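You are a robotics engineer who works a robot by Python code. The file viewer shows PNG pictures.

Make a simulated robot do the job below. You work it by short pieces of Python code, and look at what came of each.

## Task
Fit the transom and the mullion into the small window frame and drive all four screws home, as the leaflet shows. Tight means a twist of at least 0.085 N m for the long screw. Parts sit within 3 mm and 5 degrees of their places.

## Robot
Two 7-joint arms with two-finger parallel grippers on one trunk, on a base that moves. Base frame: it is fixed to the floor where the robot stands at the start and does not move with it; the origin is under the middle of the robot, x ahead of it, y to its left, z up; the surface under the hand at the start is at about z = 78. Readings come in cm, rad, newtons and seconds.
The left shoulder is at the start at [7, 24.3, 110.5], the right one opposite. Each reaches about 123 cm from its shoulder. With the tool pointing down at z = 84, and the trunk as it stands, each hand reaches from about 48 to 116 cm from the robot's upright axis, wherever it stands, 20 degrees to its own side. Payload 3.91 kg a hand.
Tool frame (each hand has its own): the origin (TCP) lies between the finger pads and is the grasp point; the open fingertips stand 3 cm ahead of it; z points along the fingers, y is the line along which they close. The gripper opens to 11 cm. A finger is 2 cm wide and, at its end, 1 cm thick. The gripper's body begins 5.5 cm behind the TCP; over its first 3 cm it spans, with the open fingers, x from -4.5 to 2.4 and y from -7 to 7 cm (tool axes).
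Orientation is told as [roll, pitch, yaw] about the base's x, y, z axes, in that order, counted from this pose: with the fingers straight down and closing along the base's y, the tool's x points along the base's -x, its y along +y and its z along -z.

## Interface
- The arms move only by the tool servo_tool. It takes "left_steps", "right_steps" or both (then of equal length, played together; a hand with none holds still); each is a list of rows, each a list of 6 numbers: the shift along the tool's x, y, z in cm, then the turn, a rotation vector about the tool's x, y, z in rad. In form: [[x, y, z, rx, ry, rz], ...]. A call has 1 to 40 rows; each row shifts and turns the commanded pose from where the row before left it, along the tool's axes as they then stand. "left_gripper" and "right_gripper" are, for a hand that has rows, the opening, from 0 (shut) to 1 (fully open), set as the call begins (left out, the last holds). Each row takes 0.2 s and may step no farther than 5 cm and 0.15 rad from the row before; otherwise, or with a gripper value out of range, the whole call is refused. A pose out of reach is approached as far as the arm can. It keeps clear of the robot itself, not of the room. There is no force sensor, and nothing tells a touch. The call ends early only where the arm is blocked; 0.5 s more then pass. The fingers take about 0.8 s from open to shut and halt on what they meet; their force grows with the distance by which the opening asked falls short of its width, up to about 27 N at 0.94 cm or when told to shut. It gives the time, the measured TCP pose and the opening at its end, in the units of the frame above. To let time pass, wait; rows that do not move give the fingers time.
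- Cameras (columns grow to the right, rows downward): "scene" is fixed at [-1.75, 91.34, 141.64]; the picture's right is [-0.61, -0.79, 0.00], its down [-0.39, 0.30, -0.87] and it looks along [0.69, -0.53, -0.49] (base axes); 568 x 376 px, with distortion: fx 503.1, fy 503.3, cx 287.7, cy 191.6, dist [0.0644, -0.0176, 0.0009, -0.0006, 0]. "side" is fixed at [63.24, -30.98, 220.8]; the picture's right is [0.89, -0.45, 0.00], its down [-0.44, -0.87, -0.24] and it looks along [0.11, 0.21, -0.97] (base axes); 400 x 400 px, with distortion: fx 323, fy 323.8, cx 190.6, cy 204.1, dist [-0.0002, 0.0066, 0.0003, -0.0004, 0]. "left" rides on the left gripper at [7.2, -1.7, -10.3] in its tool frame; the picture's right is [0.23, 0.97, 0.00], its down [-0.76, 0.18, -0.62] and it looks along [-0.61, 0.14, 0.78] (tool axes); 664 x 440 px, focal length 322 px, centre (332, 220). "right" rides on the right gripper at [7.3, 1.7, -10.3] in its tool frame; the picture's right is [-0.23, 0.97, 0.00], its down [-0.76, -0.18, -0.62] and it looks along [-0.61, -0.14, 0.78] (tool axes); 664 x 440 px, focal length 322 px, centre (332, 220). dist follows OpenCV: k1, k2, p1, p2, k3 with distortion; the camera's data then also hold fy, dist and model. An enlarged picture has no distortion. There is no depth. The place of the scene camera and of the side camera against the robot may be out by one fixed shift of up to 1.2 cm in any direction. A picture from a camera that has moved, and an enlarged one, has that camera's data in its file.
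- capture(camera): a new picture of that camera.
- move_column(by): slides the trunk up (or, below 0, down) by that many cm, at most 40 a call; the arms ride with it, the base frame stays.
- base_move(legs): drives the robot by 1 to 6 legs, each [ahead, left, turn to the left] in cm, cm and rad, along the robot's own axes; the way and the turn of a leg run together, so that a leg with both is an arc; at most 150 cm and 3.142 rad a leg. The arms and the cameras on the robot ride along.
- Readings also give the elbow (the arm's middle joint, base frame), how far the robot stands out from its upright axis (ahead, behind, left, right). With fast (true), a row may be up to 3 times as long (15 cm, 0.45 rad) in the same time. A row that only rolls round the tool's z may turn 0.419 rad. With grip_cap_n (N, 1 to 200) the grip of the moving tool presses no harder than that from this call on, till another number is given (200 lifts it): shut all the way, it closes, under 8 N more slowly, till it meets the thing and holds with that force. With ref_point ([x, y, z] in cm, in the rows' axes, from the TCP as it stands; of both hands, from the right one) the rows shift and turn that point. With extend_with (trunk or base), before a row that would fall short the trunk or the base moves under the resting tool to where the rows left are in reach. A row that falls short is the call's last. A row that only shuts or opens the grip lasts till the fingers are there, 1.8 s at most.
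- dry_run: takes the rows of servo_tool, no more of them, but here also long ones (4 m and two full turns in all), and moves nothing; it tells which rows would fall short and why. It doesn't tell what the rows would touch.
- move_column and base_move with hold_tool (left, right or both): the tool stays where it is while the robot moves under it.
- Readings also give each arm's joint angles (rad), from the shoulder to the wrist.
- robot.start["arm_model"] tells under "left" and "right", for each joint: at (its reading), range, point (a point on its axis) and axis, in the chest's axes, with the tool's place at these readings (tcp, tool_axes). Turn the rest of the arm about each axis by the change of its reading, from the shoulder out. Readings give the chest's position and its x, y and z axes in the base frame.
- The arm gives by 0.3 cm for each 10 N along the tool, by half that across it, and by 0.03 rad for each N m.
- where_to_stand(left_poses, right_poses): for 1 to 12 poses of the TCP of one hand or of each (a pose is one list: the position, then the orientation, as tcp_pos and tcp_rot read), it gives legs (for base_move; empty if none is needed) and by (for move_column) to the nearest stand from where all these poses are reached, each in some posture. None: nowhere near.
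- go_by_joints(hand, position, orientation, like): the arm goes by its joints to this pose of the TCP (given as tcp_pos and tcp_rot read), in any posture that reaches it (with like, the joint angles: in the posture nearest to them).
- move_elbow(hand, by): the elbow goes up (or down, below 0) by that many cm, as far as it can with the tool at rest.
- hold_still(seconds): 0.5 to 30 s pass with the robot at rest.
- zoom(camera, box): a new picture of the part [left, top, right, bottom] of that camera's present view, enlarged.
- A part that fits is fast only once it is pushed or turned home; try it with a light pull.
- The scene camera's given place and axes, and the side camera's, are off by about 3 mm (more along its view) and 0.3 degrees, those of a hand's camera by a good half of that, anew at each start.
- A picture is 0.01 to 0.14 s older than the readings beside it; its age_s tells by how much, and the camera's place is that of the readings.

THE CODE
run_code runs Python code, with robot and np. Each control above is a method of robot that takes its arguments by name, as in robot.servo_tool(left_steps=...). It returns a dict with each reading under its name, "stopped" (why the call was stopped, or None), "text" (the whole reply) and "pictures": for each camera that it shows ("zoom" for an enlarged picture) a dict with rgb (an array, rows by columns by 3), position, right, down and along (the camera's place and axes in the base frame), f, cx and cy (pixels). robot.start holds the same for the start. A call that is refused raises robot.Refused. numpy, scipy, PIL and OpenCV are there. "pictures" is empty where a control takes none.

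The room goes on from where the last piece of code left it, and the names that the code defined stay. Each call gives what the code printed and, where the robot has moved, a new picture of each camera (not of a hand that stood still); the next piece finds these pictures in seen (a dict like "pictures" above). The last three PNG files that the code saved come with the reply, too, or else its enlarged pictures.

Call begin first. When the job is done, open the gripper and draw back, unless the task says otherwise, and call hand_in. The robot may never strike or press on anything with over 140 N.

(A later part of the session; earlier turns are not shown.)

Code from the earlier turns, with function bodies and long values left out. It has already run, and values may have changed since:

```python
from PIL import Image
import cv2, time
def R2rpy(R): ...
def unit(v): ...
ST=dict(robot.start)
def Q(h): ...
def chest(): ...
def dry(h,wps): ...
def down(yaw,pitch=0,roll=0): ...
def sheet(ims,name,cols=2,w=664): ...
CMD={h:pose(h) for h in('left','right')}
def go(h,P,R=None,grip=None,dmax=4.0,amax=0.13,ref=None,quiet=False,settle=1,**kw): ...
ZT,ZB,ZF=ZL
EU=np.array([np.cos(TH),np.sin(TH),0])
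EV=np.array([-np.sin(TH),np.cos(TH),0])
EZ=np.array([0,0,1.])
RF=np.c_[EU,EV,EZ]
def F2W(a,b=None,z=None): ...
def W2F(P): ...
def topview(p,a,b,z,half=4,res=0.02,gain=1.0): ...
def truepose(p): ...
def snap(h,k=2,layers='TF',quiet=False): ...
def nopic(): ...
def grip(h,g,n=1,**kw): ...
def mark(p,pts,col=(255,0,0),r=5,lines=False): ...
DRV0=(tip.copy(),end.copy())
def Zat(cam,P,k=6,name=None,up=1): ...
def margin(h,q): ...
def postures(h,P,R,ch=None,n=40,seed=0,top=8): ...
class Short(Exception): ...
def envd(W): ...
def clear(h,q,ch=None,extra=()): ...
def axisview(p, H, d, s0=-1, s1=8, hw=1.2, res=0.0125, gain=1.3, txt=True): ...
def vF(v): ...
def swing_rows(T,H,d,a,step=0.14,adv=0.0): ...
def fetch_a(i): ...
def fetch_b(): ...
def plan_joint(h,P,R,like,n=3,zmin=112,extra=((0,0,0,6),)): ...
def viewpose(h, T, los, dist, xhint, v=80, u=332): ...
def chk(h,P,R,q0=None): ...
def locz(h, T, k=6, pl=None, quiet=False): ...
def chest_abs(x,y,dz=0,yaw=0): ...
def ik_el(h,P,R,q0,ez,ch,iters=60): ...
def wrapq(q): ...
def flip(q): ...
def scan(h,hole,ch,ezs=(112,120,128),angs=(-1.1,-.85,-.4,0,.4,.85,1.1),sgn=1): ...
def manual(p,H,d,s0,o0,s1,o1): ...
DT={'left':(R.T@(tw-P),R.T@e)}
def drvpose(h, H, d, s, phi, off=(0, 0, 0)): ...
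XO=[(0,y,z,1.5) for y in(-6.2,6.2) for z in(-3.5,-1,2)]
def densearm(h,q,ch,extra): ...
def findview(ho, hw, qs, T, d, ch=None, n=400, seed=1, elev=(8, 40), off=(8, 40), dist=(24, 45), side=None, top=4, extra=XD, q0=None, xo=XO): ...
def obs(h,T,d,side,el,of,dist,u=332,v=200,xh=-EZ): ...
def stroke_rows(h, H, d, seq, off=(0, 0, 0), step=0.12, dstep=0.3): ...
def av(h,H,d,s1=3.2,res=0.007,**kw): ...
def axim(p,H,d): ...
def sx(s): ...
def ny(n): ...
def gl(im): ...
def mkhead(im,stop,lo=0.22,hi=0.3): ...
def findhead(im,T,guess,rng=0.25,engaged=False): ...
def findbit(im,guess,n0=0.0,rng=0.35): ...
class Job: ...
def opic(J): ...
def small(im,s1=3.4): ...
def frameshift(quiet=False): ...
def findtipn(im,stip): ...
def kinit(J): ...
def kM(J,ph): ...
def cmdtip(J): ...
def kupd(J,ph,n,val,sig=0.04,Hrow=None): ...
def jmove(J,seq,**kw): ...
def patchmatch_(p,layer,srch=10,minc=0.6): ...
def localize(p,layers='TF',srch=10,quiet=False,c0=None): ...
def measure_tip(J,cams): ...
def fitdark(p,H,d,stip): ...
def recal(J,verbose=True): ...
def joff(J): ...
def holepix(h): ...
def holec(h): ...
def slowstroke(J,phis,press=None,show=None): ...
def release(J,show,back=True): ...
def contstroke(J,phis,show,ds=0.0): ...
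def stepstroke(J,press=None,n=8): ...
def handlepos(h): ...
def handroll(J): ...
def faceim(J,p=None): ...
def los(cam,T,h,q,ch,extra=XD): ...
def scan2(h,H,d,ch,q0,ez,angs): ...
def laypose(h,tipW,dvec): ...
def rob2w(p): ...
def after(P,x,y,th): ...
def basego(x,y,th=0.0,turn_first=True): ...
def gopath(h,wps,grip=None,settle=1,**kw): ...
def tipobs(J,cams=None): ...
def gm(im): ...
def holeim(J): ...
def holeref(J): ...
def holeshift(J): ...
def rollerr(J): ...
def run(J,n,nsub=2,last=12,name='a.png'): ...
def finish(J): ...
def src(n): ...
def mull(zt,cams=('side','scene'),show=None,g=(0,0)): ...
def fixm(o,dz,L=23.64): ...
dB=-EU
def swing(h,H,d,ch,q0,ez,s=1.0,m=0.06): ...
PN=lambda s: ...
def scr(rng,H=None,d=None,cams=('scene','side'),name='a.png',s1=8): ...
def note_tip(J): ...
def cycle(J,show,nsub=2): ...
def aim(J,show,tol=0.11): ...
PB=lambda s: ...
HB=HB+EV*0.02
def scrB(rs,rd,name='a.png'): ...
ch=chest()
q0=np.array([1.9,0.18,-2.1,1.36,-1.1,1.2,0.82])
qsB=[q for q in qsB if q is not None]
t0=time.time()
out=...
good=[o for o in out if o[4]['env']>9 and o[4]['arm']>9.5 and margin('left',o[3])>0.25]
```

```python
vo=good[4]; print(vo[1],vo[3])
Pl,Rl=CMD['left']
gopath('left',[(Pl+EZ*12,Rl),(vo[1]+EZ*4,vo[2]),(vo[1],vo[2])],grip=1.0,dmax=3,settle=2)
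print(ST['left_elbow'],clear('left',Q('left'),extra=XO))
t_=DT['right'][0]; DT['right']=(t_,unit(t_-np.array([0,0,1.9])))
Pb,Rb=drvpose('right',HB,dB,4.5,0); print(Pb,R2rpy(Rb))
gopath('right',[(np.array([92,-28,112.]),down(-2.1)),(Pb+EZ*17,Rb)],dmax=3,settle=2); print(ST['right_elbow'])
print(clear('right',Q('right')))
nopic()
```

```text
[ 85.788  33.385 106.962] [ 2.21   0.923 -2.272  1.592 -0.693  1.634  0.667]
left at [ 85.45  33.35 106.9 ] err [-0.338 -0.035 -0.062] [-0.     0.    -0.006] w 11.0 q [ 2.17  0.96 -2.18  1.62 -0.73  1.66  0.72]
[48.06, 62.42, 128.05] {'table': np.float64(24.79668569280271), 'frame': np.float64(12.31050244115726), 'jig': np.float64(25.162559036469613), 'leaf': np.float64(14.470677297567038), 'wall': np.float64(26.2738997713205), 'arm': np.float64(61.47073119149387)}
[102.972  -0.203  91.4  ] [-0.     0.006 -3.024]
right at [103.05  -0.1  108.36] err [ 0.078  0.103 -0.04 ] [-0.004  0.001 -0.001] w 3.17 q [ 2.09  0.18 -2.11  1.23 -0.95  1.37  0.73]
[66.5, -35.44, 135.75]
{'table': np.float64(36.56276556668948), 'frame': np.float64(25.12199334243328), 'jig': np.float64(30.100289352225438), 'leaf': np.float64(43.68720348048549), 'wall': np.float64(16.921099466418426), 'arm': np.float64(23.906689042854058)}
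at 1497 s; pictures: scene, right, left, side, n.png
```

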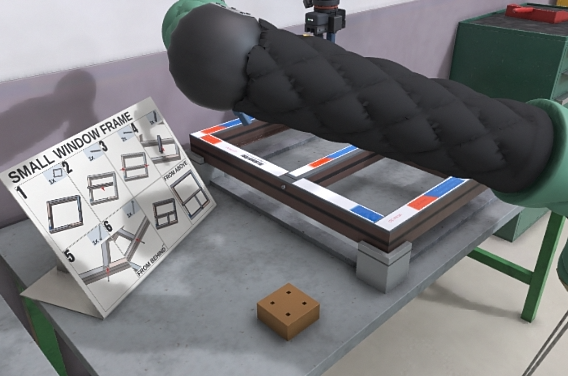

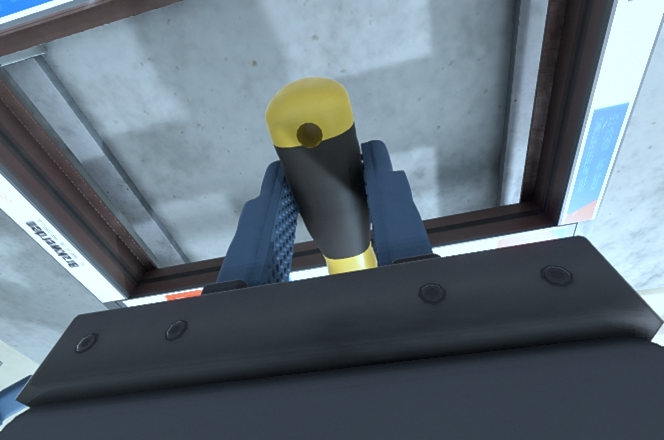

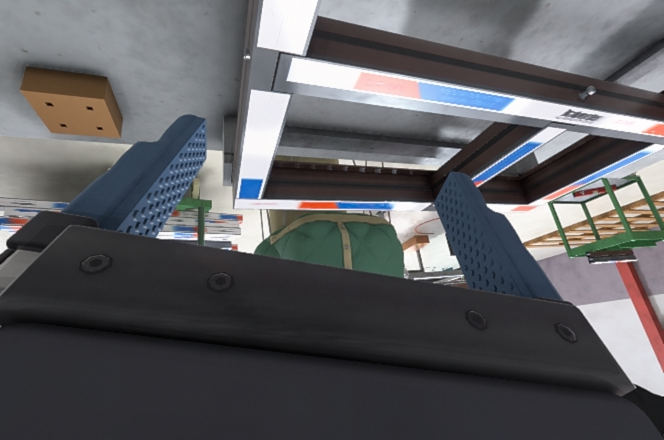

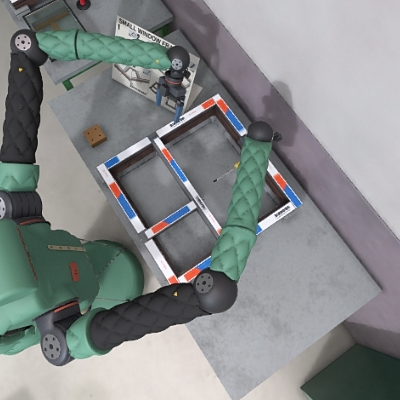

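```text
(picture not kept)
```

```python
Pb,Rb=drvpose('right',HB,dB,3.8,0)
gopath('right',[(Pb+EZ*6,Rb),(Pb,Rb)],dmax=2,settle=3); print(ST['right_elbow'],clear('right',Q('right')))
pl=snap('left',3); pz=locz('left',HB-dB*2,6,pl); pr=snap('right',3)
L2=[pz,Zat('side',HB-dB*3)]
sheet([axisview(q,HB,dB,s0=-1,s1=8) for q in L2],'a.png',cols=1,w=900); Image.fromarray(pz['rgb']).save('b.png')
```

```text
right at [102.47  -0.35  91.58] err [ 0.193 -0.064  0.18 ] [-0.006  0.001 -0.001] w 3.17 q [ 1.95  0.18 -2.19  1.31 -1.04  1.17  0.8 ]
[69.52, -35.33, 128.44] {'table': np.float64(19.738945102080905), 'frame': np.float64(10.402576914170032), 'jig': np.float64(17.819303626682338), 'leaf': np.float64(38.50677115102132), 'wall': np.float64(17.37116187631127), 'arm': np.float64(26.42679827945112)}
loc left [46, 15] inl 50 med px 0.31 d [-0.04  0.04  0.1  -0.03 -0.02  0.04] sd [0.021 0.027 0.012]
 true-cmd [-0.32   0.02  -0.132] [-0.12  0.08 -0.41]
loc right [71, 0] inl 61 med px 0.38 d [ 0.1  -0.1  -0.12  0.16  0.01  0.07] sd [0.017 0.018 0.01 ]
 true-cmd [0.104 0.057 0.134] [-0.47  0.03 -0.15]
at 1501 s; pictures: scene, right, side, a.png, b.png
```

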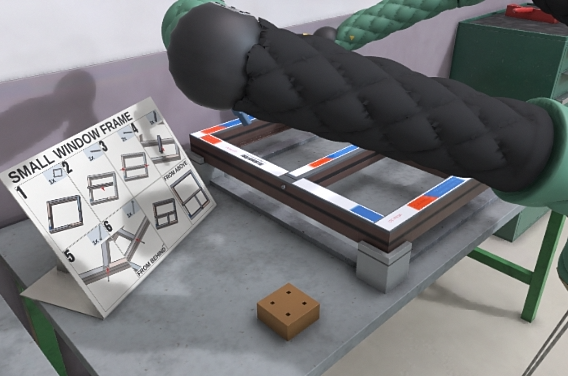

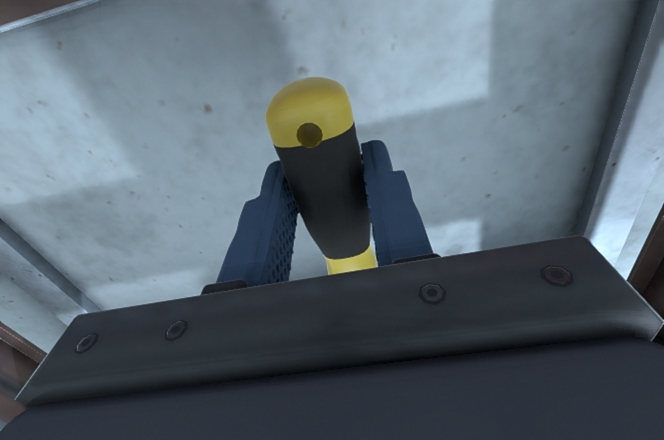

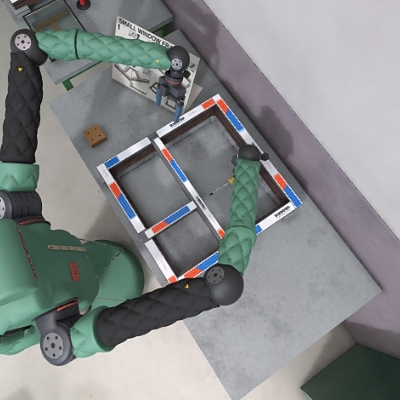

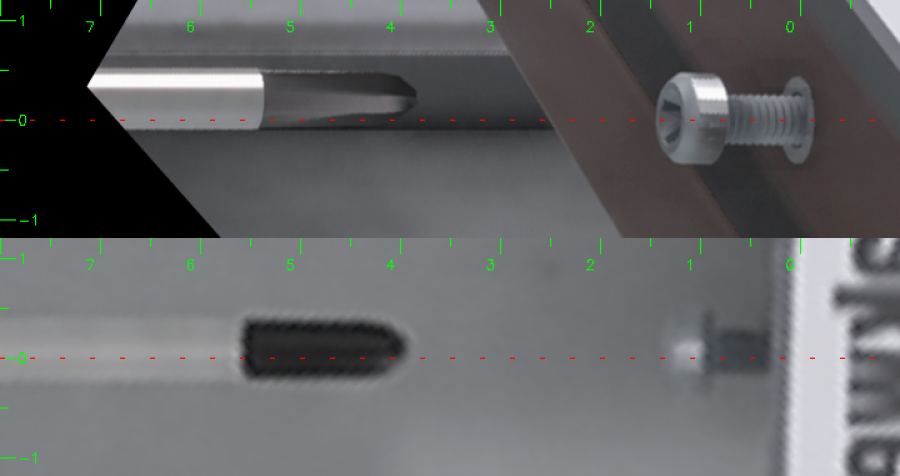

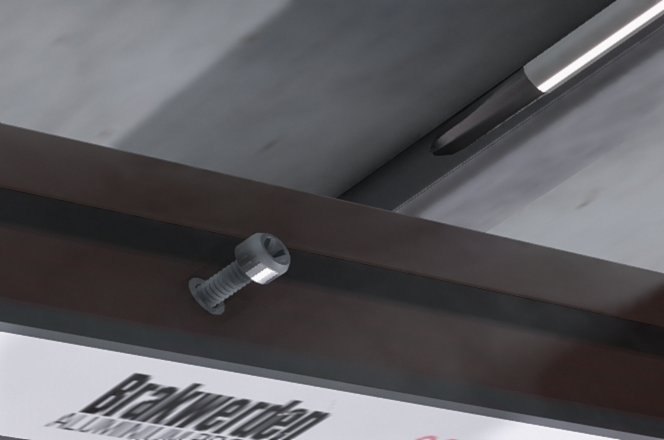

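```python
J=Job(); J.__dict__.update(h='right',o='left',cams=['left','side'],H=HB.copy(),d=dB.copy(),A0=-0.85,A1=0.83,cur=(3.8,0),n=0,press=0.10,adv=0.04,axis=np.zeros(3),log=[],bl=1.54,g=np.array([0,0,1.9]),hole=(310,134),relim=-0.016,dulim=3.0,head=1.30,bias=0.03,last=None,two=False)
CMD['right']=truepose(pr)
show=[]
jmove(J,[(2.2,0)],dstep=0.5)
jmove(J,[(2.2,J.A1)]); print('A1',Q('right').round(2),ST['right_elbow'],clear('right',Q('right'))); v,st,ims,qs=tipobs(J,['left']); print(v,st,qs); show+=[small(ims[0],4.4)]*2
jmove(J,[(2.2,J.A0)]); print('A0',Q('right').round(2),ST['right_elbow'],clear('right',Q('right')))
e,k,ims,dr=aim(J,show); print('A0',vF(e).round(2),k,dr,DT['right'][0]); show+=[small(i,4.4) for i in ims]
J.T=mkhead(ims[0],J.head,lo=0.22,hi=0.35)
sheet(show,'a.png',cols=2,w=560)
```

```text
A1 [ 1.94 -0.1  -2.33  1.21 -1.38  1.7   0.96] [69.85, -20.76, 127.83] {'table': np.float64(12.512625720917313), 'frame': np.float64(8.273753952877403), 'jig': np.float64(20.76422250837009), 'leaf': np.float64(28.269243292971325), 'wall': np.float64(19.289492877735718), 'arm': np.float64(13.707283667175883)}
0.1330000000000005 2.0599999999999996 [2.070751190185547]
A0 [ 1.53  0.53 -1.63  1.42 -0.88  0.94  0.5 ] [67.55, -52.86, 108.57] {'table': np.float64(12.275899098382524), 'frame': np.float64(5.3323763282554175), 'jig': np.float64(10.469487236679486), 'leaf': np.float64(47.31272041265159), 'wall': np.float64(19.154459954968033), 'arm': np.float64(34.52754867528949)}
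A0 [-0.   -0.02 -0.07] 1 0.15725494506562748 [-16.268   0.108   1.708]
at 1508 s; pictures: scene, right, side, a.png
```

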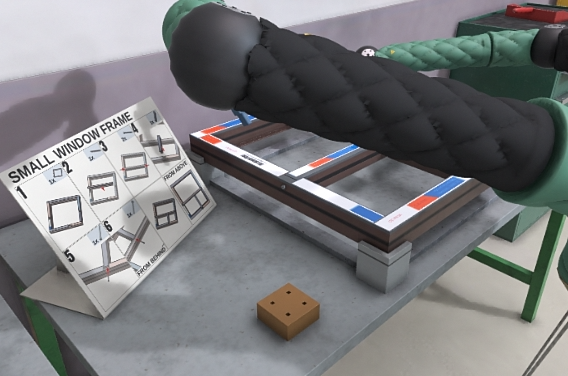

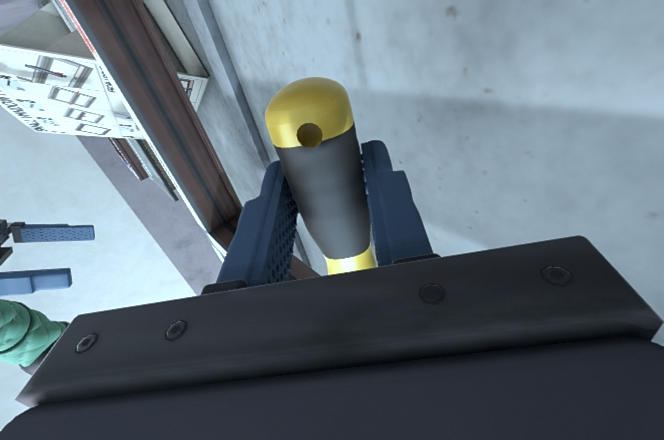

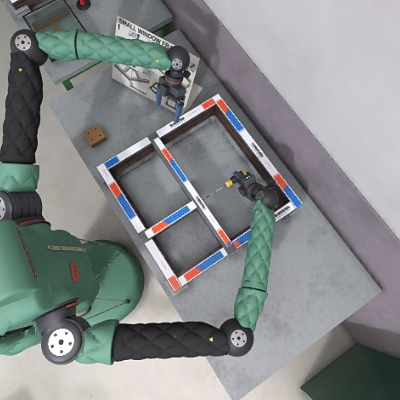

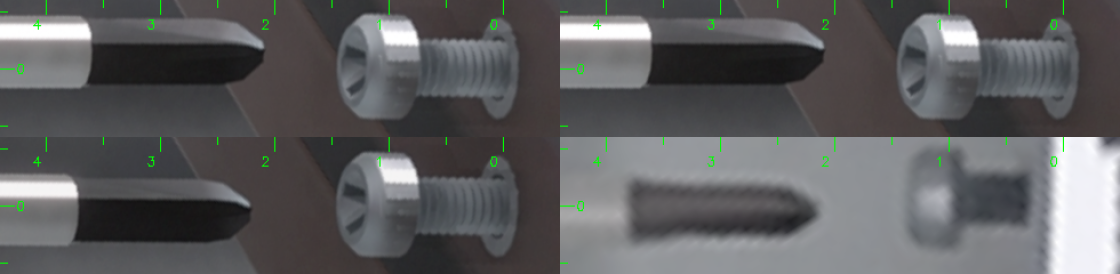

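```python
J.axis=RF@np.array([0,0.05,0.04]); show=[]
for s in(1.4,0.95,0.8,0.66):
    jmove(J,[(s,J.A0)],dstep=0.15); im=axim(opic(J),J.H,J.d); show+=[small(im),small(axim(Zat('side',J.H-J.d*1.5),J.H,J.d))]
    print(s,np.round(findhead(im,J.T,1.2,rng=0.3,engaged=True),3),findbit(im,s+J.bl,rng=0.45)-J.bl)
jmove(J,[(1.8,J.A0)],dstep=0.3); im=axim(opic(J),J.H,J.d); print(findhead(im,J.T,1.2,rng=0.3)); show+=[small(im),small(axim(Zat('side',J.H-J.d*1.5),J.H,J.d))]
sheet(show,'a.png',cols=2,w=480); FS=frameshift()
```

```text
1.4 [1.295 0.01  0.996] 1.4549999999999996
0.95 [1.085 0.05  0.961] 0.9749999999999996
0.8 [1.08  0.035 0.959] 0.8499999999999996
0.66 [1.085 0.045 0.958] 0.8499999999999996
(np.float64(1.0849999999999995), np.float64(0.040000000000000036), 0.9618042707443237)
frame shift a,b,turn [ 0.085 -0.095  0.   ] 63
at 1514 s; pictures: scene, right, side, a.png
```

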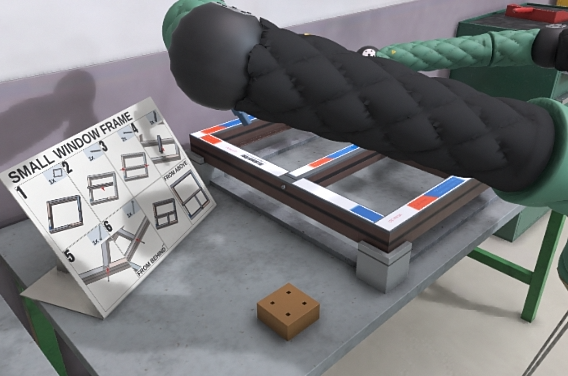

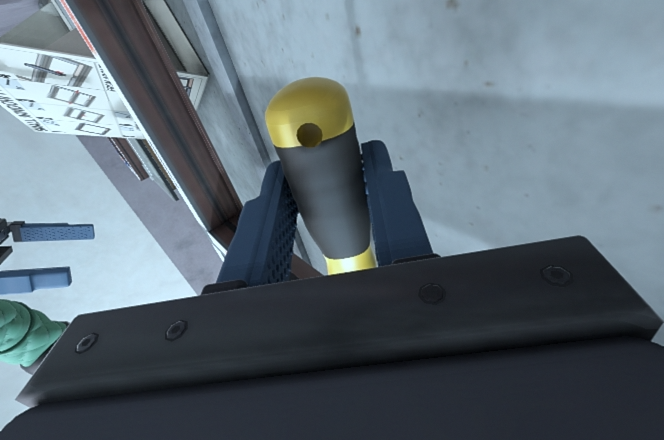

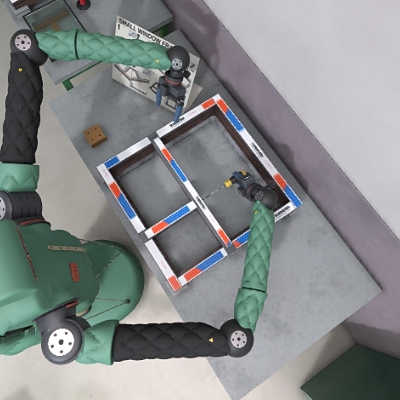

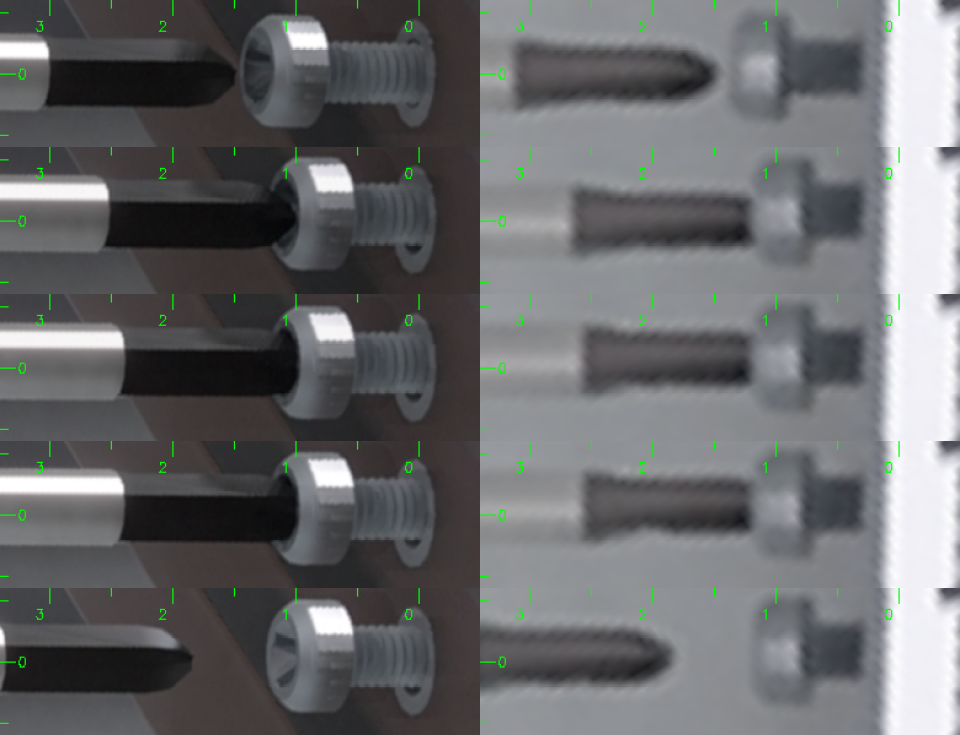

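```python
J.axis=RF@np.array([0,0.08,0.09]); J.head=1.085
run(J,6)
```

```text
0 aim[-0.   -0.03 -0.05] k0 dr0.05| head 1.080 n0.04 (q0.96) depth 0.29 | roll 7: 3/0.0 3/0.2 | t[-16.22   0.05   1.7 ] w3.17 el129
1 aim[0.   0.01 0.1 ] k0 dr0.05| head 1.020 n0.04 (q0.86) depth 0.35 | roll -5: -0/0.0 -6/0.2 | t[-16.22  -0.05   1.6 ] w3.17 el129
2 aim[0.   0.03 0.01] k0 dr0.04| head 1.000 n0.06 (q0.86) depth 0.36 | roll 1: -2/0.0 -4/0.2 | t[-16.22  -0.09   1.59] w3.16 el129
153 s
Traceback (most recent call last):
  File "code111", line 41, in run
    ok=cycle(J,show,nsub)
  File "code153", line 3, in cycle
    e,k,ims,dr=aim(J,show)
               ~~~^^^^^^^^
  File "code155", line 3, in aim
    if not getattr(J,'two',False): return aim_old(J,show,tol)
                                          ~~~~~~~^^^^^^^^^^^^
  File "code93", line 28, in aim
    show+=[small(i) for i in ims]; raise Short('cannot aim')
                                   ^^^^^^^^^^^^^^^^^^^^^^^^^
Short: cannot aim
at 1548 s; pictures: scene, right, side, a.png
```

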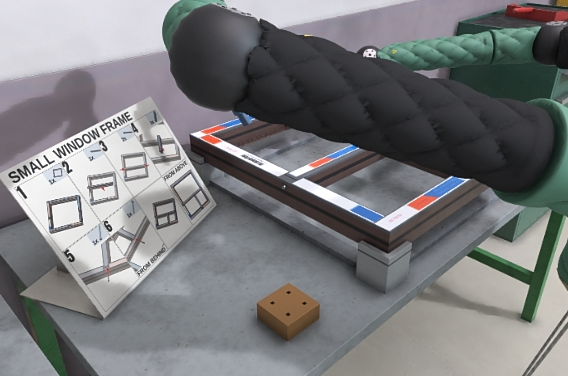

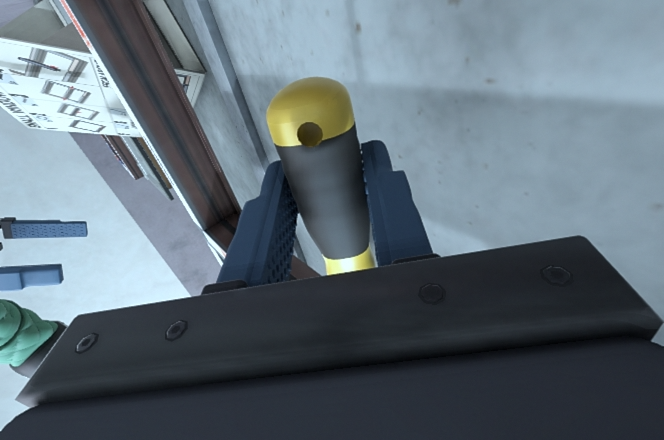

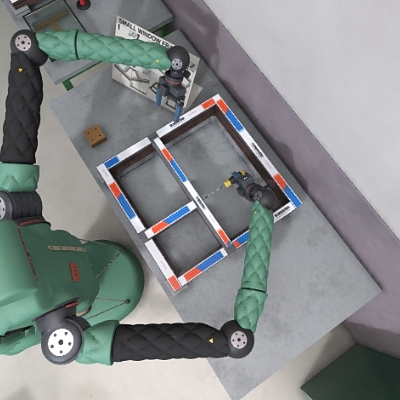

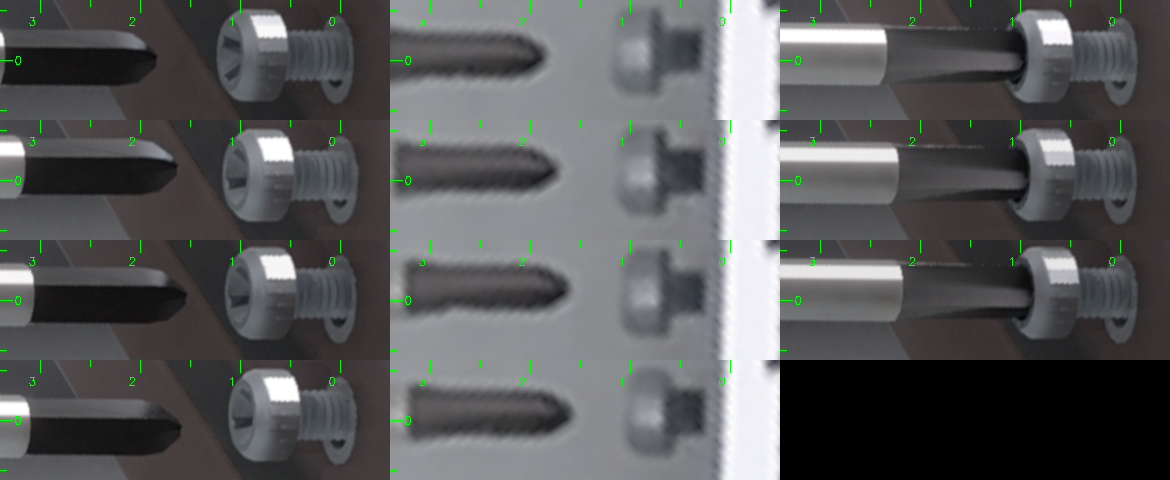

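```python
def aim_old(J,show,tol=0.11):
    for k in range(6):
        tw,st,ims,qs=tipobs(J)
        if min(qs)<0.35: show+=[small(i) for i in ims]; raise Short('tip not seen %s'%qs)
        if k==0:
            pl=snap(J.h,quiet=True); P,R=truepose(pl); dr=np.linalg.norm(P-CMD[J.h][0]); CMD[J.h]=(P,R)
        P,R=CMD[J.h]; t_old,e_old=DT[J.h]; t=R.T@(tw-P)
        if np.linalg.norm(t-t_old)>0.7: show+=[small(i) for i in ims]; raise Short('tip jumped %s'%(t-t_old))
        if k>0: t=t_old+(t-t_old)*max(0.4,1/(k+1))
        DT[J.h]=(t,unit(t-J.g))
        e=tw-J.H-J.axis; e=e-J.d*(e@J.d)
        if np.linalg.norm(e)<tol+0.02*k: return e,k,ims,dr
        jmove(J,[J.cur])
    show+=[small(i) for i in ims]; raise Short('cannot aim')
run(J,6)
```

```text
3 aim[ 0.   -0.01 -0.04] k0 dr0.06| head 0.955 n0.04 (q0.85) depth 0.35 | roll 2: 2/0.0 -2/0.0 | t[-16.24  -0.13   1.59] w3.16 el129
4 aim[ 0.   -0.02  0.07] k0 dr0.15| head 0.915 n0.04 (q0.85) depth 0.38 | roll 2: -1/0.0 1/0.0 | t[-16.23  -0.15   1.59] w3.16 el127
5 aim[0.   0.   0.01] k0 dr0.09| head 0.860 n0.06 (q0.84) depth 0.34 | roll -2: -4/0.0 -0/0.0 | t[-16.26  -0.17   1.49] w3.16 el128
6 aim[0.   0.02 0.03] k1 dr0.04| head 0.840 n0.07 (q0.84) depth 0.38 | roll -3: -6/-0.2 -8/0.0 | t[-16.25  -0.18   1.46] w3.16 el128
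7 aim[ 0.   -0.05 -0.03] k1 dr0.13| head 0.775 n0.05 (q0.83) depth 0.33 | roll -4: -7/0.0 -8/0.0 | t[-16.27  -0.13   1.5 ] w3.16 el128
8 aim[0.   0.12 0.06] k1 dr0.12| head 0.760 n0.06 (q0.82) depth 0.39 | roll 2: -3/0.0 -0/0.0 | t[-16.25  -0.23   1.49] w3.16 el128
227 s
at 1610 s; pictures: scene, side, a.png
```

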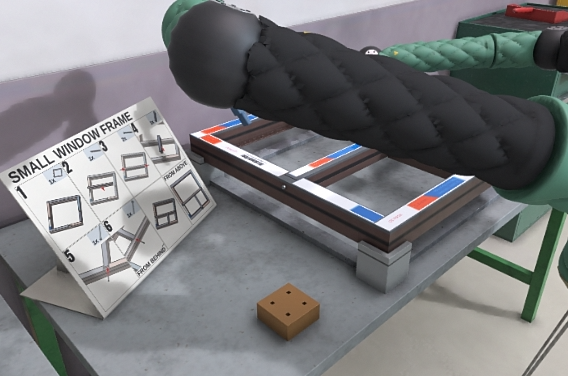

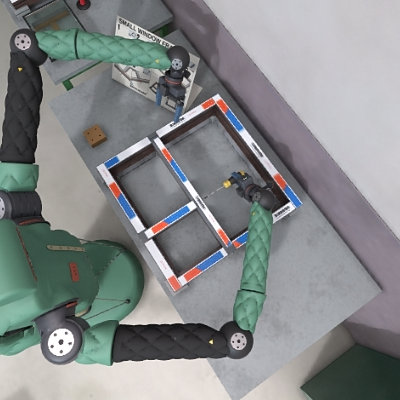

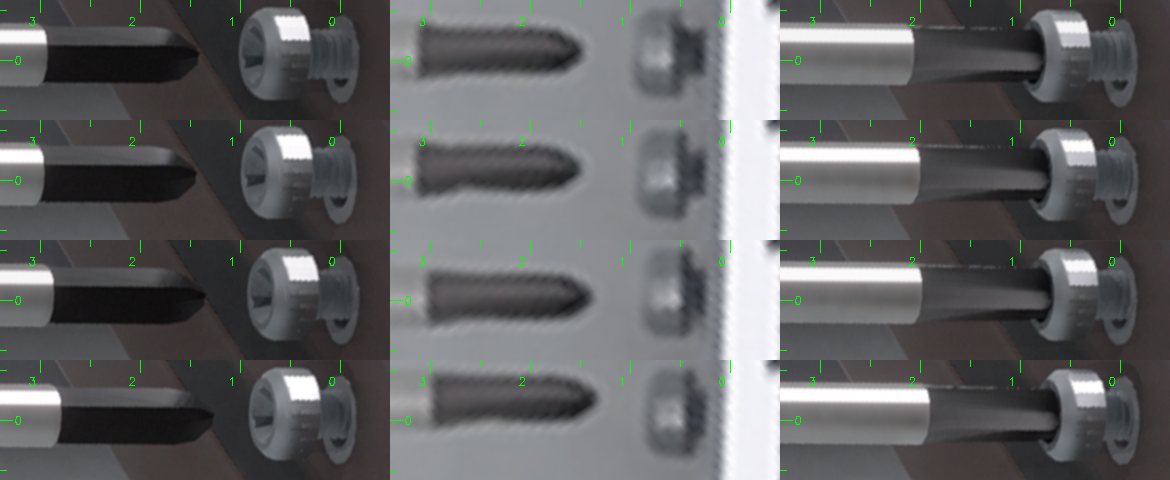

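```python
run(J,7)
```

```text
9 aim[0.   0.01 0.02] k1 dr0.11| head 0.705 n0.05 (q0.81) depth 0.35 | roll -2: -0/0.0 -4/0.0 | t[-16.29  -0.22   1.42] w3.16 el128
10 aim[ 0.   -0.02  0.01] k1 dr0.08| head 0.680 n0.03 (q0.80) depth 0.34 | roll -2: -2/0.0 1/0.2 | t[-16.23  -0.19   1.42] w3.17 el128
11 aim[-0.    0.03  0.03] k1 dr0.15| head 0.645 n0.04 (q0.80) depth 0.37 | roll 4: 2/0.0 1/0.0 | t[-16.27  -0.25   1.41] w3.17 el128
12 aim[-0.    0.05  0.07] k1 dr0.09| head 0.605 n0.04 (q0.79) depth 0.36 | roll -2: 2/0.0 -4/0.0 | t[-16.29  -0.25   1.41] w3.17 el129
13 aim[ 0.   -0.06  0.08] k0 dr0.17| head 0.565 n0.05 (q0.78) depth 0.37 | roll -7: -5/-0.2 -10/-0.2 | t[-16.27  -0.24   1.47] w3.16 el129
14 aim[ 0.   -0.04 -0.  ] k0 dr0.08| head 0.500 n0.03 (q0.78) depth 0.36 | roll -2: 4/0.0 -1/0.0 | t[-16.3   -0.17   1.39] w3.16 el129
15 aim[ 0.   -0.01  0.09] k1 dr0.15| head 0.465 n0.04 (q0.79) depth 0.42 | roll -2: -7/-0.2 -9/-0.2 | t[-16.29  -0.19   1.36] w3.16 el129
281 s
at 1684 s; pictures: scene, right, side, a.png
```

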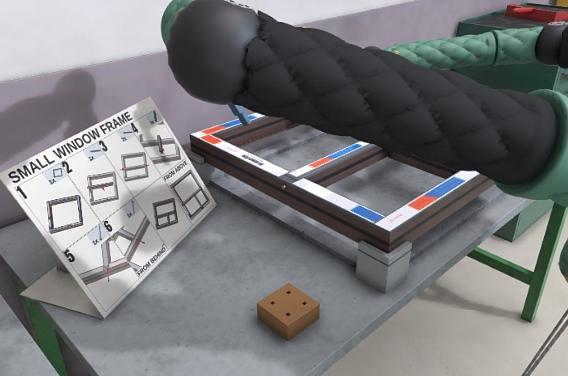

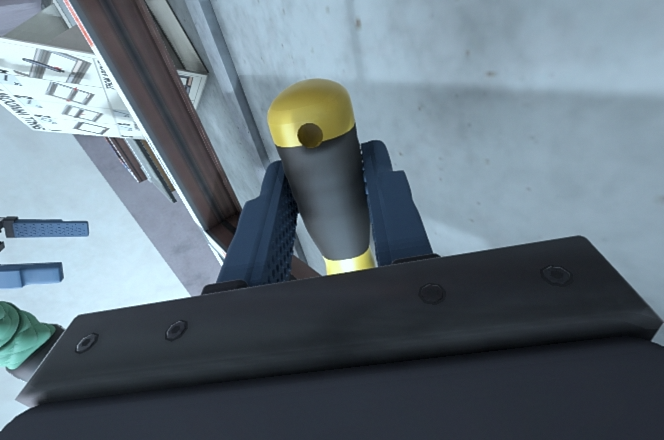

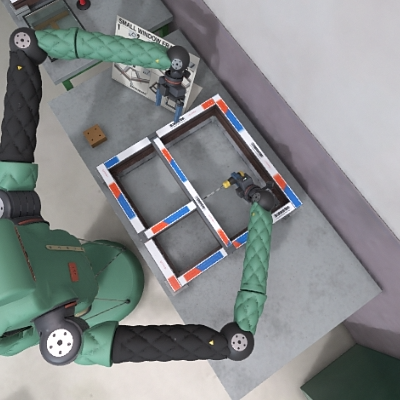

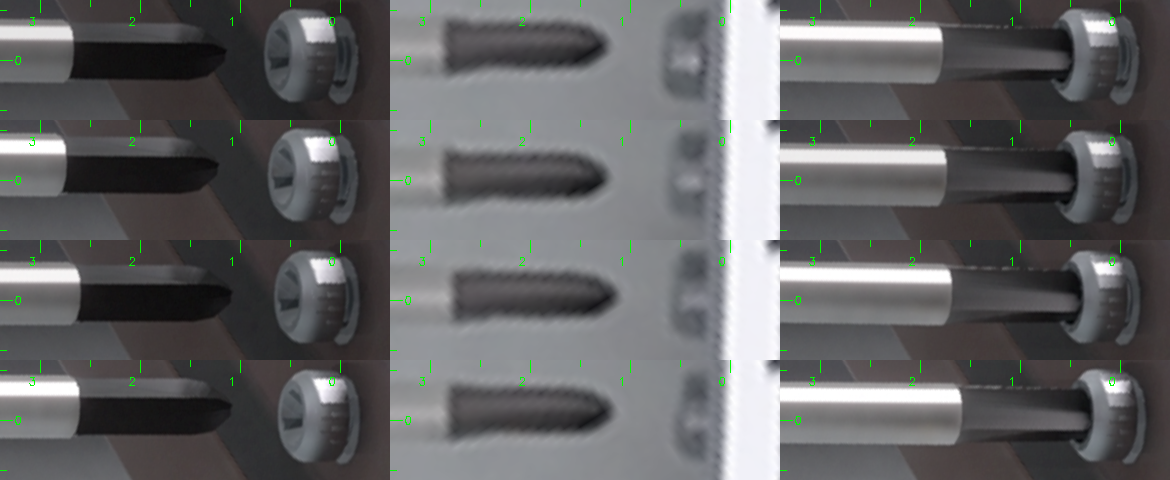

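```python
J.adv=0.03
ok=run(J,3,nsub=8); print(ok)
```

```text
16 aim[-0.    0.05 -0.06] k0 dr0.03| head 0.415 n0.04 (q0.79) depth 0.42 | roll 2: 2/0.0 3/0.0 -1/0.0 4/0.0 5/0.0 1/0.2 2/0.2 -2/0.0 | t[-16.27  -0.1    1.44] w3.16 el129
17 aim[ 0.   -0.07 -0.  ] k0 dr0.07| head 0.350 n0.05 (q0.78) depth 0.37 | roll 3: 0/0.0 2/-0.2 -0/0.0 -2/0.0 6/0.0 -1/0.0 -4/0.0 -1/0.0 | t[-16.29  -0.15   1.42] w3.16 el129
18 aim[ 0.   -0.02  0.09] k1 dr0.04| head 0.335 n0.06 (q0.79) depth 0.40 | roll -1: -3/0.0 -0/-0.2 -2/0.0 -3/0.0 3/0.0 -0/0.0 -1/0.0 -2/0.2 | t[-16.31  -0.17   1.38] w3.16 el129
163 s
True
at 1727 s; pictures: scene, side, a.png
```

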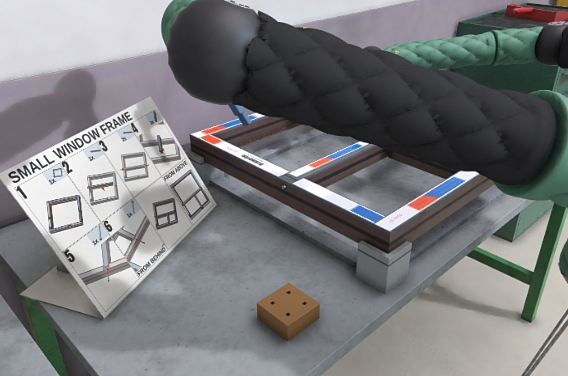

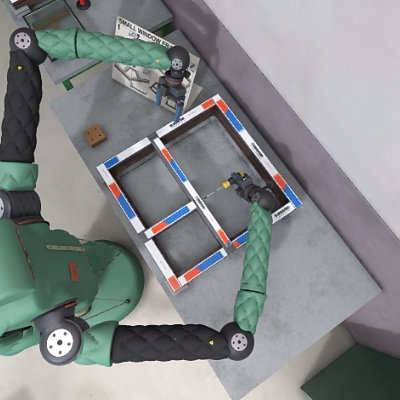

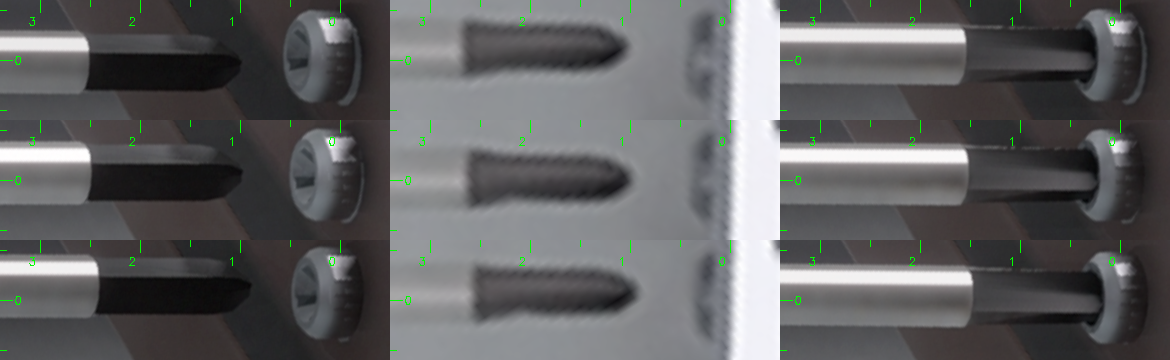

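```python
FS=frameshift(); J.adv=0.01
ok=run(J,3,nsub=10); print(ok)
```

```text
frame shift a,b,turn [-0.028 -0.105 -0.   ] 62
19 aim[0.   0.01 0.07] k1 dr0.13| head 0.295 n0.05 (q0.80) depth 0.40 | roll -0: -6/-0.2 -7/-0.2 -7/-0.2 -10/0.0 -3/0.0 -8/0.0 -3/0.0 -5/0.2 -6/0.2 -6/0.2 | t[-16.28  -0.22   1.45] w3.17 el129
20 aim[ 0.    0.01 -0.03] k0 dr0.15| head 0.250 n0.07 (q0.79) depth 0.37 | roll -0: -5/-0.2 -7/-0.2 -7/-0.2 -0/0.0 -2/-0.2 -5/-0.2 -25/3.2 | t[-16.29  -0.28   1.51] w3.21 el128
STALL at (np.float64(-0.20700000000000032), np.float64(0.32599999999999996))
112 s
False
at 1753 s; pictures: scene, right, side, a.png
```

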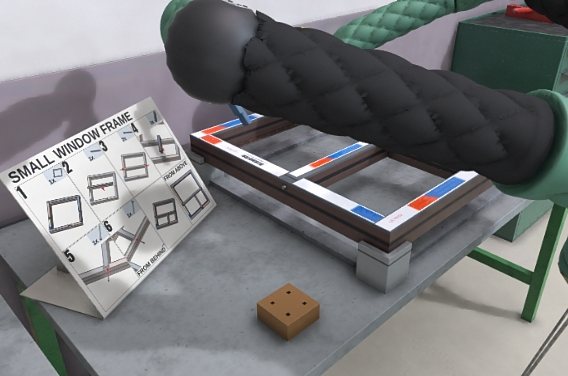

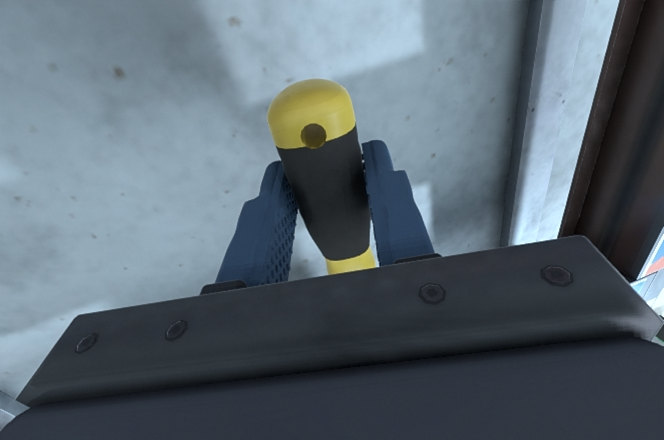

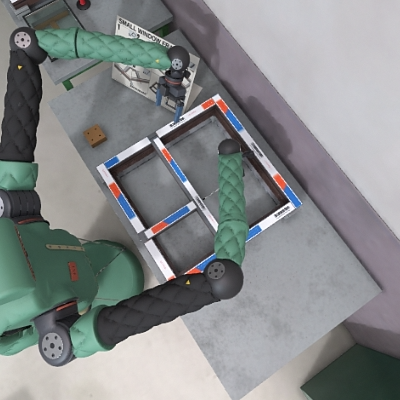

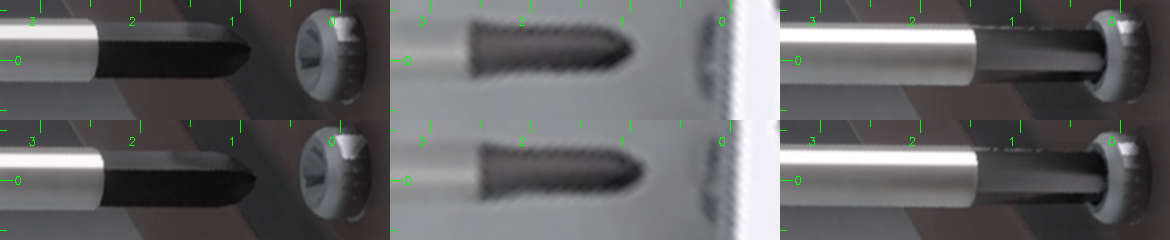

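```python
finish(J)
jmove(J,[(3.5,0)],dstep=0.5)
FS=frameshift()
pz=locz('left',HB-dB*1,6)
ps=Zat('side',F2W(2,-36.8,ZF)); pf=Zat('side',F2W(26,-36.8,ZF))
sheet([topview(ps,2,-36.8,ZF,gain=1.4),topview(pf,27,-36.8,ZF,gain=1.4),axisview(pz,HB,dB,s0=-1,s1=5,gain=1.8),pz['rgb']],'a.png',cols=2,w=560)
print(DRV0, W2F(np.array(DRV0[0])) if len(DRV0[0])==3 else '')
```

```text
loaded (-0.026466479974413648, array([ 0.11, -0.05,  0.02]), 28)
eased (-0.0009939992909631802, array([ 0.05, -0.04, -0.05]), 32)
drawn (0.0004935151292266282, array([-0.07, -0.04, -0.02]), 32)
frame shift a,b,turn [-0.049 -0.103 -0.   ] 57
loc left [46, 14] inl 54 med px 0.28 d [ 0.17 -0.01  0.16 -0.01  0.18  0.04] sd [0.031 0.034 0.016]
 true-cmd [-0.308  0.026 -0.116] [-0.14  0.09 -0.39]
(array([81.57 , -5.041, 78.728]), array([73.871, 14.133, 79.445])) [ 28.592 -39.093  78.728]
at 1759 s; pictures: scene, right, side, a.png
```

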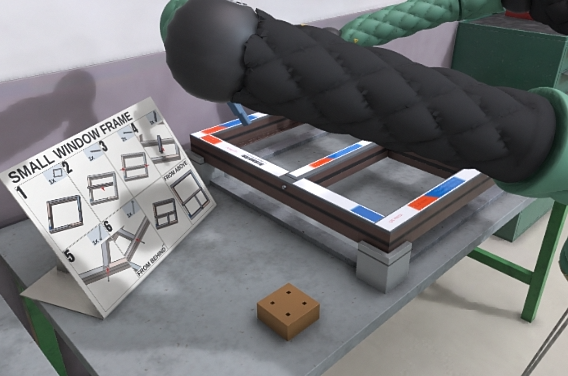

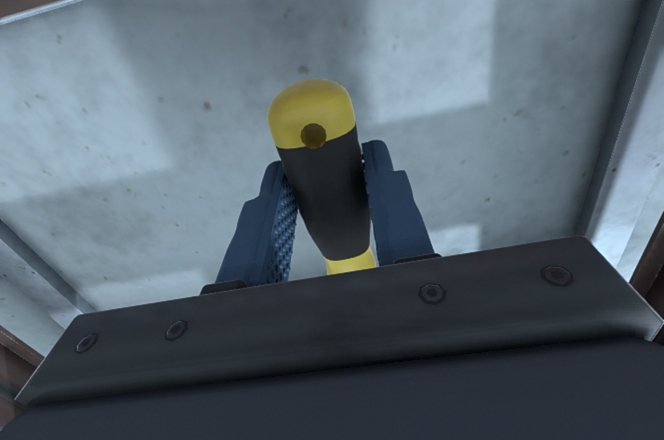

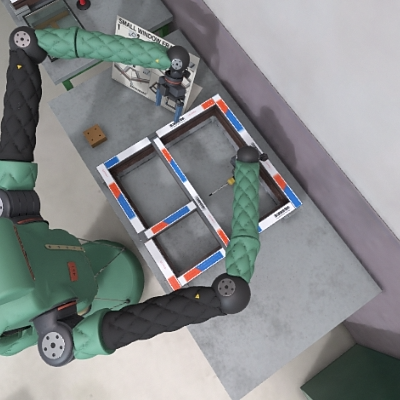

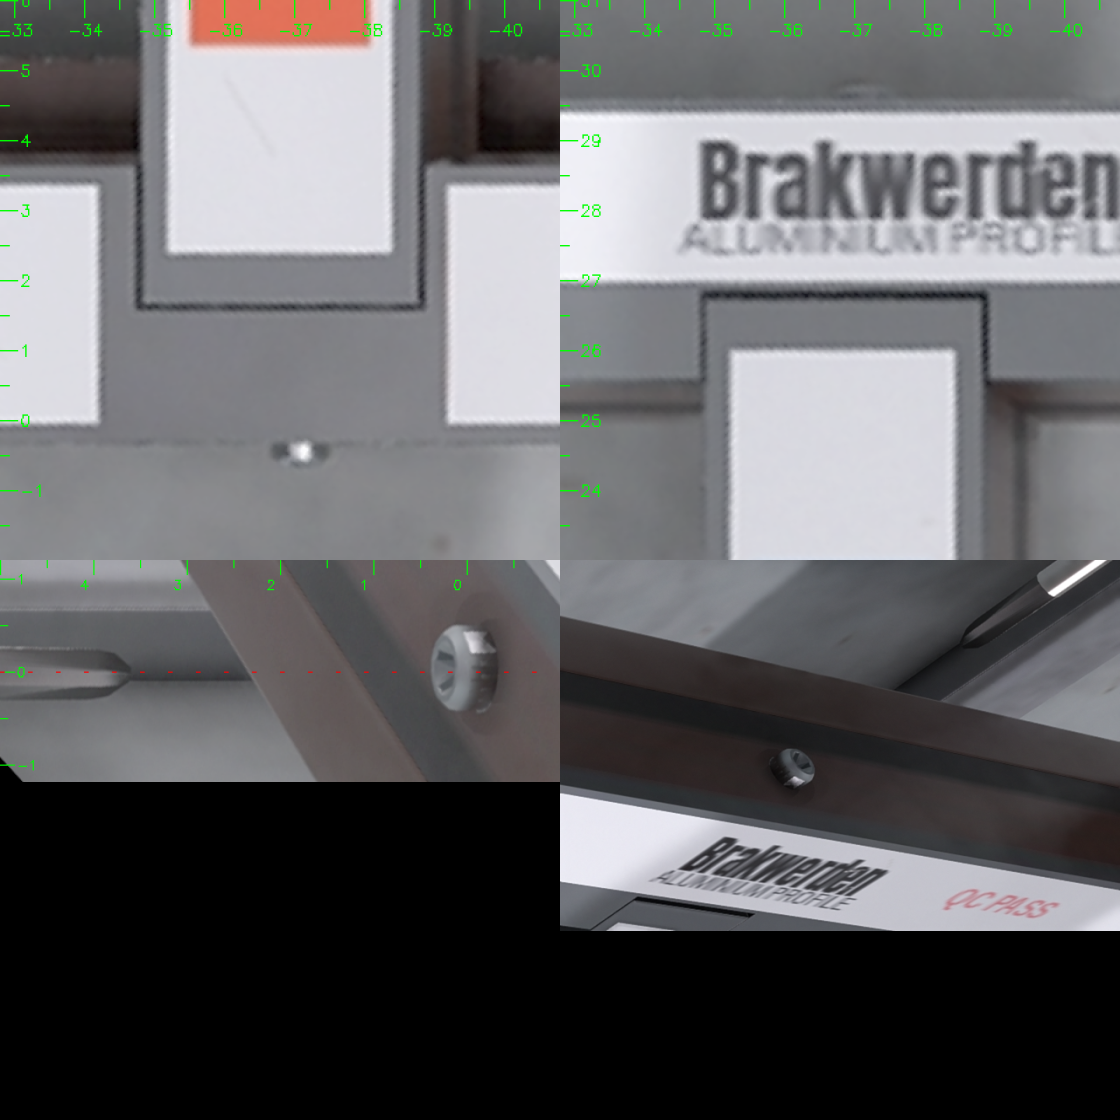

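```python
JB=J
P,R=CMD['right']
gopath('right',[(P+EZ*6,R),(P+EZ*19,R),(np.array([92,-22,112.]),down(-2.1)),(np.array([82,-22,112.]),down(-1.19))],dmax=3); print(ST['right_elbow'])
P,R=CMD['left']
gopath('left',[(P+np.array([-4,-3,9]),R),(np.array([70,40,117.]),down(2.6)),(np.array([60,52,114.]),down(1.87))],grip=0.55); print(ST['left_elbow'])
basego(2,-4.5,0)
R=CMD['left'][1]
print(dry('left',[(rob2w((27,66,100)),R),(rob2w((22,64,70)),R)]))
nopic()
```

```text
right at [ 81.87 -21.79 111.82] err [-0.13  0.21 -0.18] [ 0.     0.004 -0.006] w 3.21 q [ 2.02  0.8  -1.72  1.92 -1.22  1.62 -0.84]
[55.41, -64.8, 127.5]
left at [ 59.66  52.06 113.92] err [-0.34  0.06 -0.08] [-0.002  0.004  0.005] w 6.01 q [ 2.45  1.63 -1.93  2.16 -1.3   2.02 -0.66]
[20.34, 73.85, 110.57]
base [2.33, -4.53, 0.001] [2.88, -4.2, 111.05] [ 49.9   51.98 113.94] [ 72.09 -21.81 111.82]
every row is in reach
at 1776 s; pictures: scene, right, left, side, n.png
```

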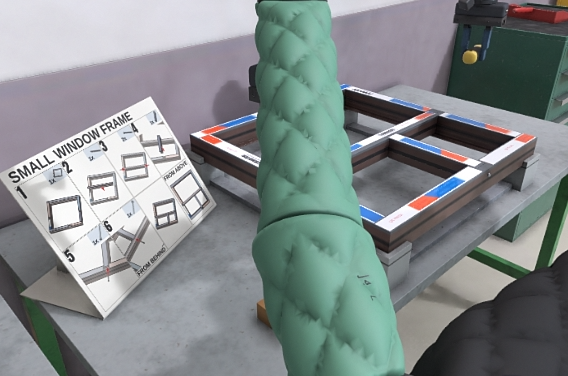

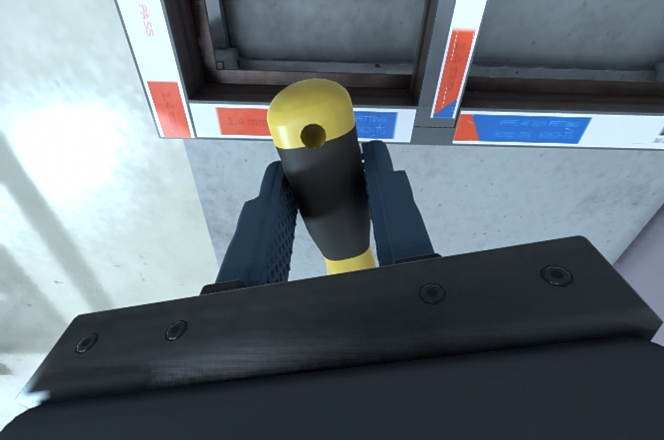

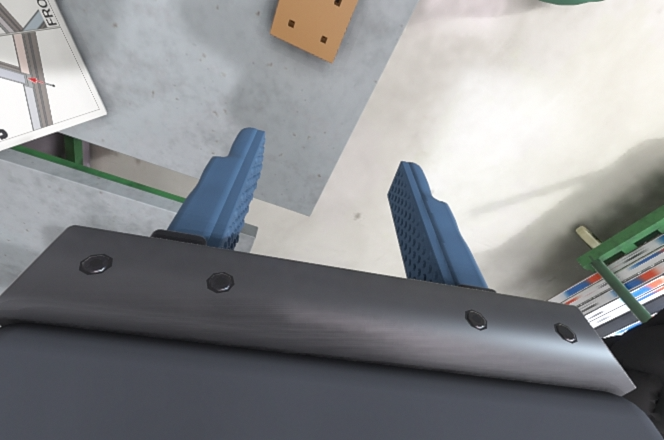

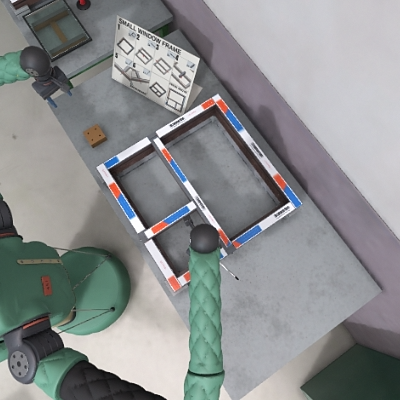

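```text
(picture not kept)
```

```python
R=CMD['left'][1]
gopath('left',[(rob2w((27,66,100)),R),(rob2w((22,64,70)),R)])
dv0=unit(DRV0[0]-DRV0[1]); print(vF(dv0),np.linalg.norm(DRV0[0]-DRV0[1]),DT['right'])
Pl,Rl=laypose('right',DRV0[0]-EU*7.2,dv0); print(W2F(Pl),R2rpy(Rl))
Pdn=Pl+EV*7.5-EU*2
print('tip at lowering',W2F(Pdn+Rl@DT['right'][0]),'tcp',W2F(Pdn))
q=Q('right')
for P in(Pdn+EZ*25,Pdn+EZ*3,Pl+EZ*1): q=chk('right',P,Rl,q)
gopath('right',[(Pdn+EZ*28,Rl),(Pdn+EZ*16,Rl)],dmax=3,settle=3); print(ST['right_elbow'])
pr=snap('right',3); P,R=truepose(pr)
ps=Zat('side',F2W(15,-20,90),3); tip=P+R@DT['right'][0]
Image.fromarray(mark(Zat('scene',P+R@np.array([-6,0,0.]),4),[tip,P+R@np.array([0,0,1.9])])['rgb']).save('a.png')
```

```text
left at [24.31 59.56 69.91] err [ 0.044  0.068 -0.09 ] [0.    0.    0.002] w 6.01 q [ 1.74  2.31 -2.18  2.34 -2.    1.31 -1.14]
[ 0.259 -0.965 -0.035] 20.67491066388925 (array([-16.293,  -0.281,   1.512]), array([-1.   , -0.017, -0.024]))
[ 17.2   -23.466  81.19 ] [ 0.001  0.058 -1.172]
tip at lowering [ 19.392 -31.593  78.728] tcp [ 15.2   -15.966  81.19 ]
[ 66.  16. 106.] [ 1.92  0.16 -1.7   1.72 -1.21  1.4  -0.46] el [ 59. -34. 130.] {'table': 24.6, 'frame': 12.4, 'jig': 19.5, 'leaf': 40.0, 'wall': 53.9, 'arm': 50.5}
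[66. 16. 84.] [ 1.73  0.12 -1.89  1.74 -1.44  1.19 -0.4 ] el [ 62. -32. 119.] {'table': 2.6, 'frame': 2.7, 'jig': 10.4, 'leaf': 31.8, 'wall': 53.9, 'arm': 43.2}
[68.  9. 82.] [ 1.71  0.24 -1.93  1.78 -1.46  1.17 -0.48] el [ 62. -39. 118.] {'table': 0.6, 'frame': 0.6, 'jig': 13.8, 'leaf': 35.0, 'wall': 51.9, 'arm': 49.3}
right at [65.53 16.19 97.16] err [ 0.018 -0.13  -0.03 ] [ 0.003  0.002 -0.001] w 3.21 q [ 1.86  0.17 -1.76  1.78 -1.3   1.32 -0.42]
[60.86, -34.61, 125.07]
loc right [18, 2] inl 13 med px 0.44 d [ 0.02  0.09 -0.04 -0.    0.02 -0.11] sd [0.023 0.026 0.016]
 true-cmd [-0.021 -0.168  0.026] [ 0.2   0.14 -0.  ]
at 1786 s; pictures: scene, right, left, side, a.png
```

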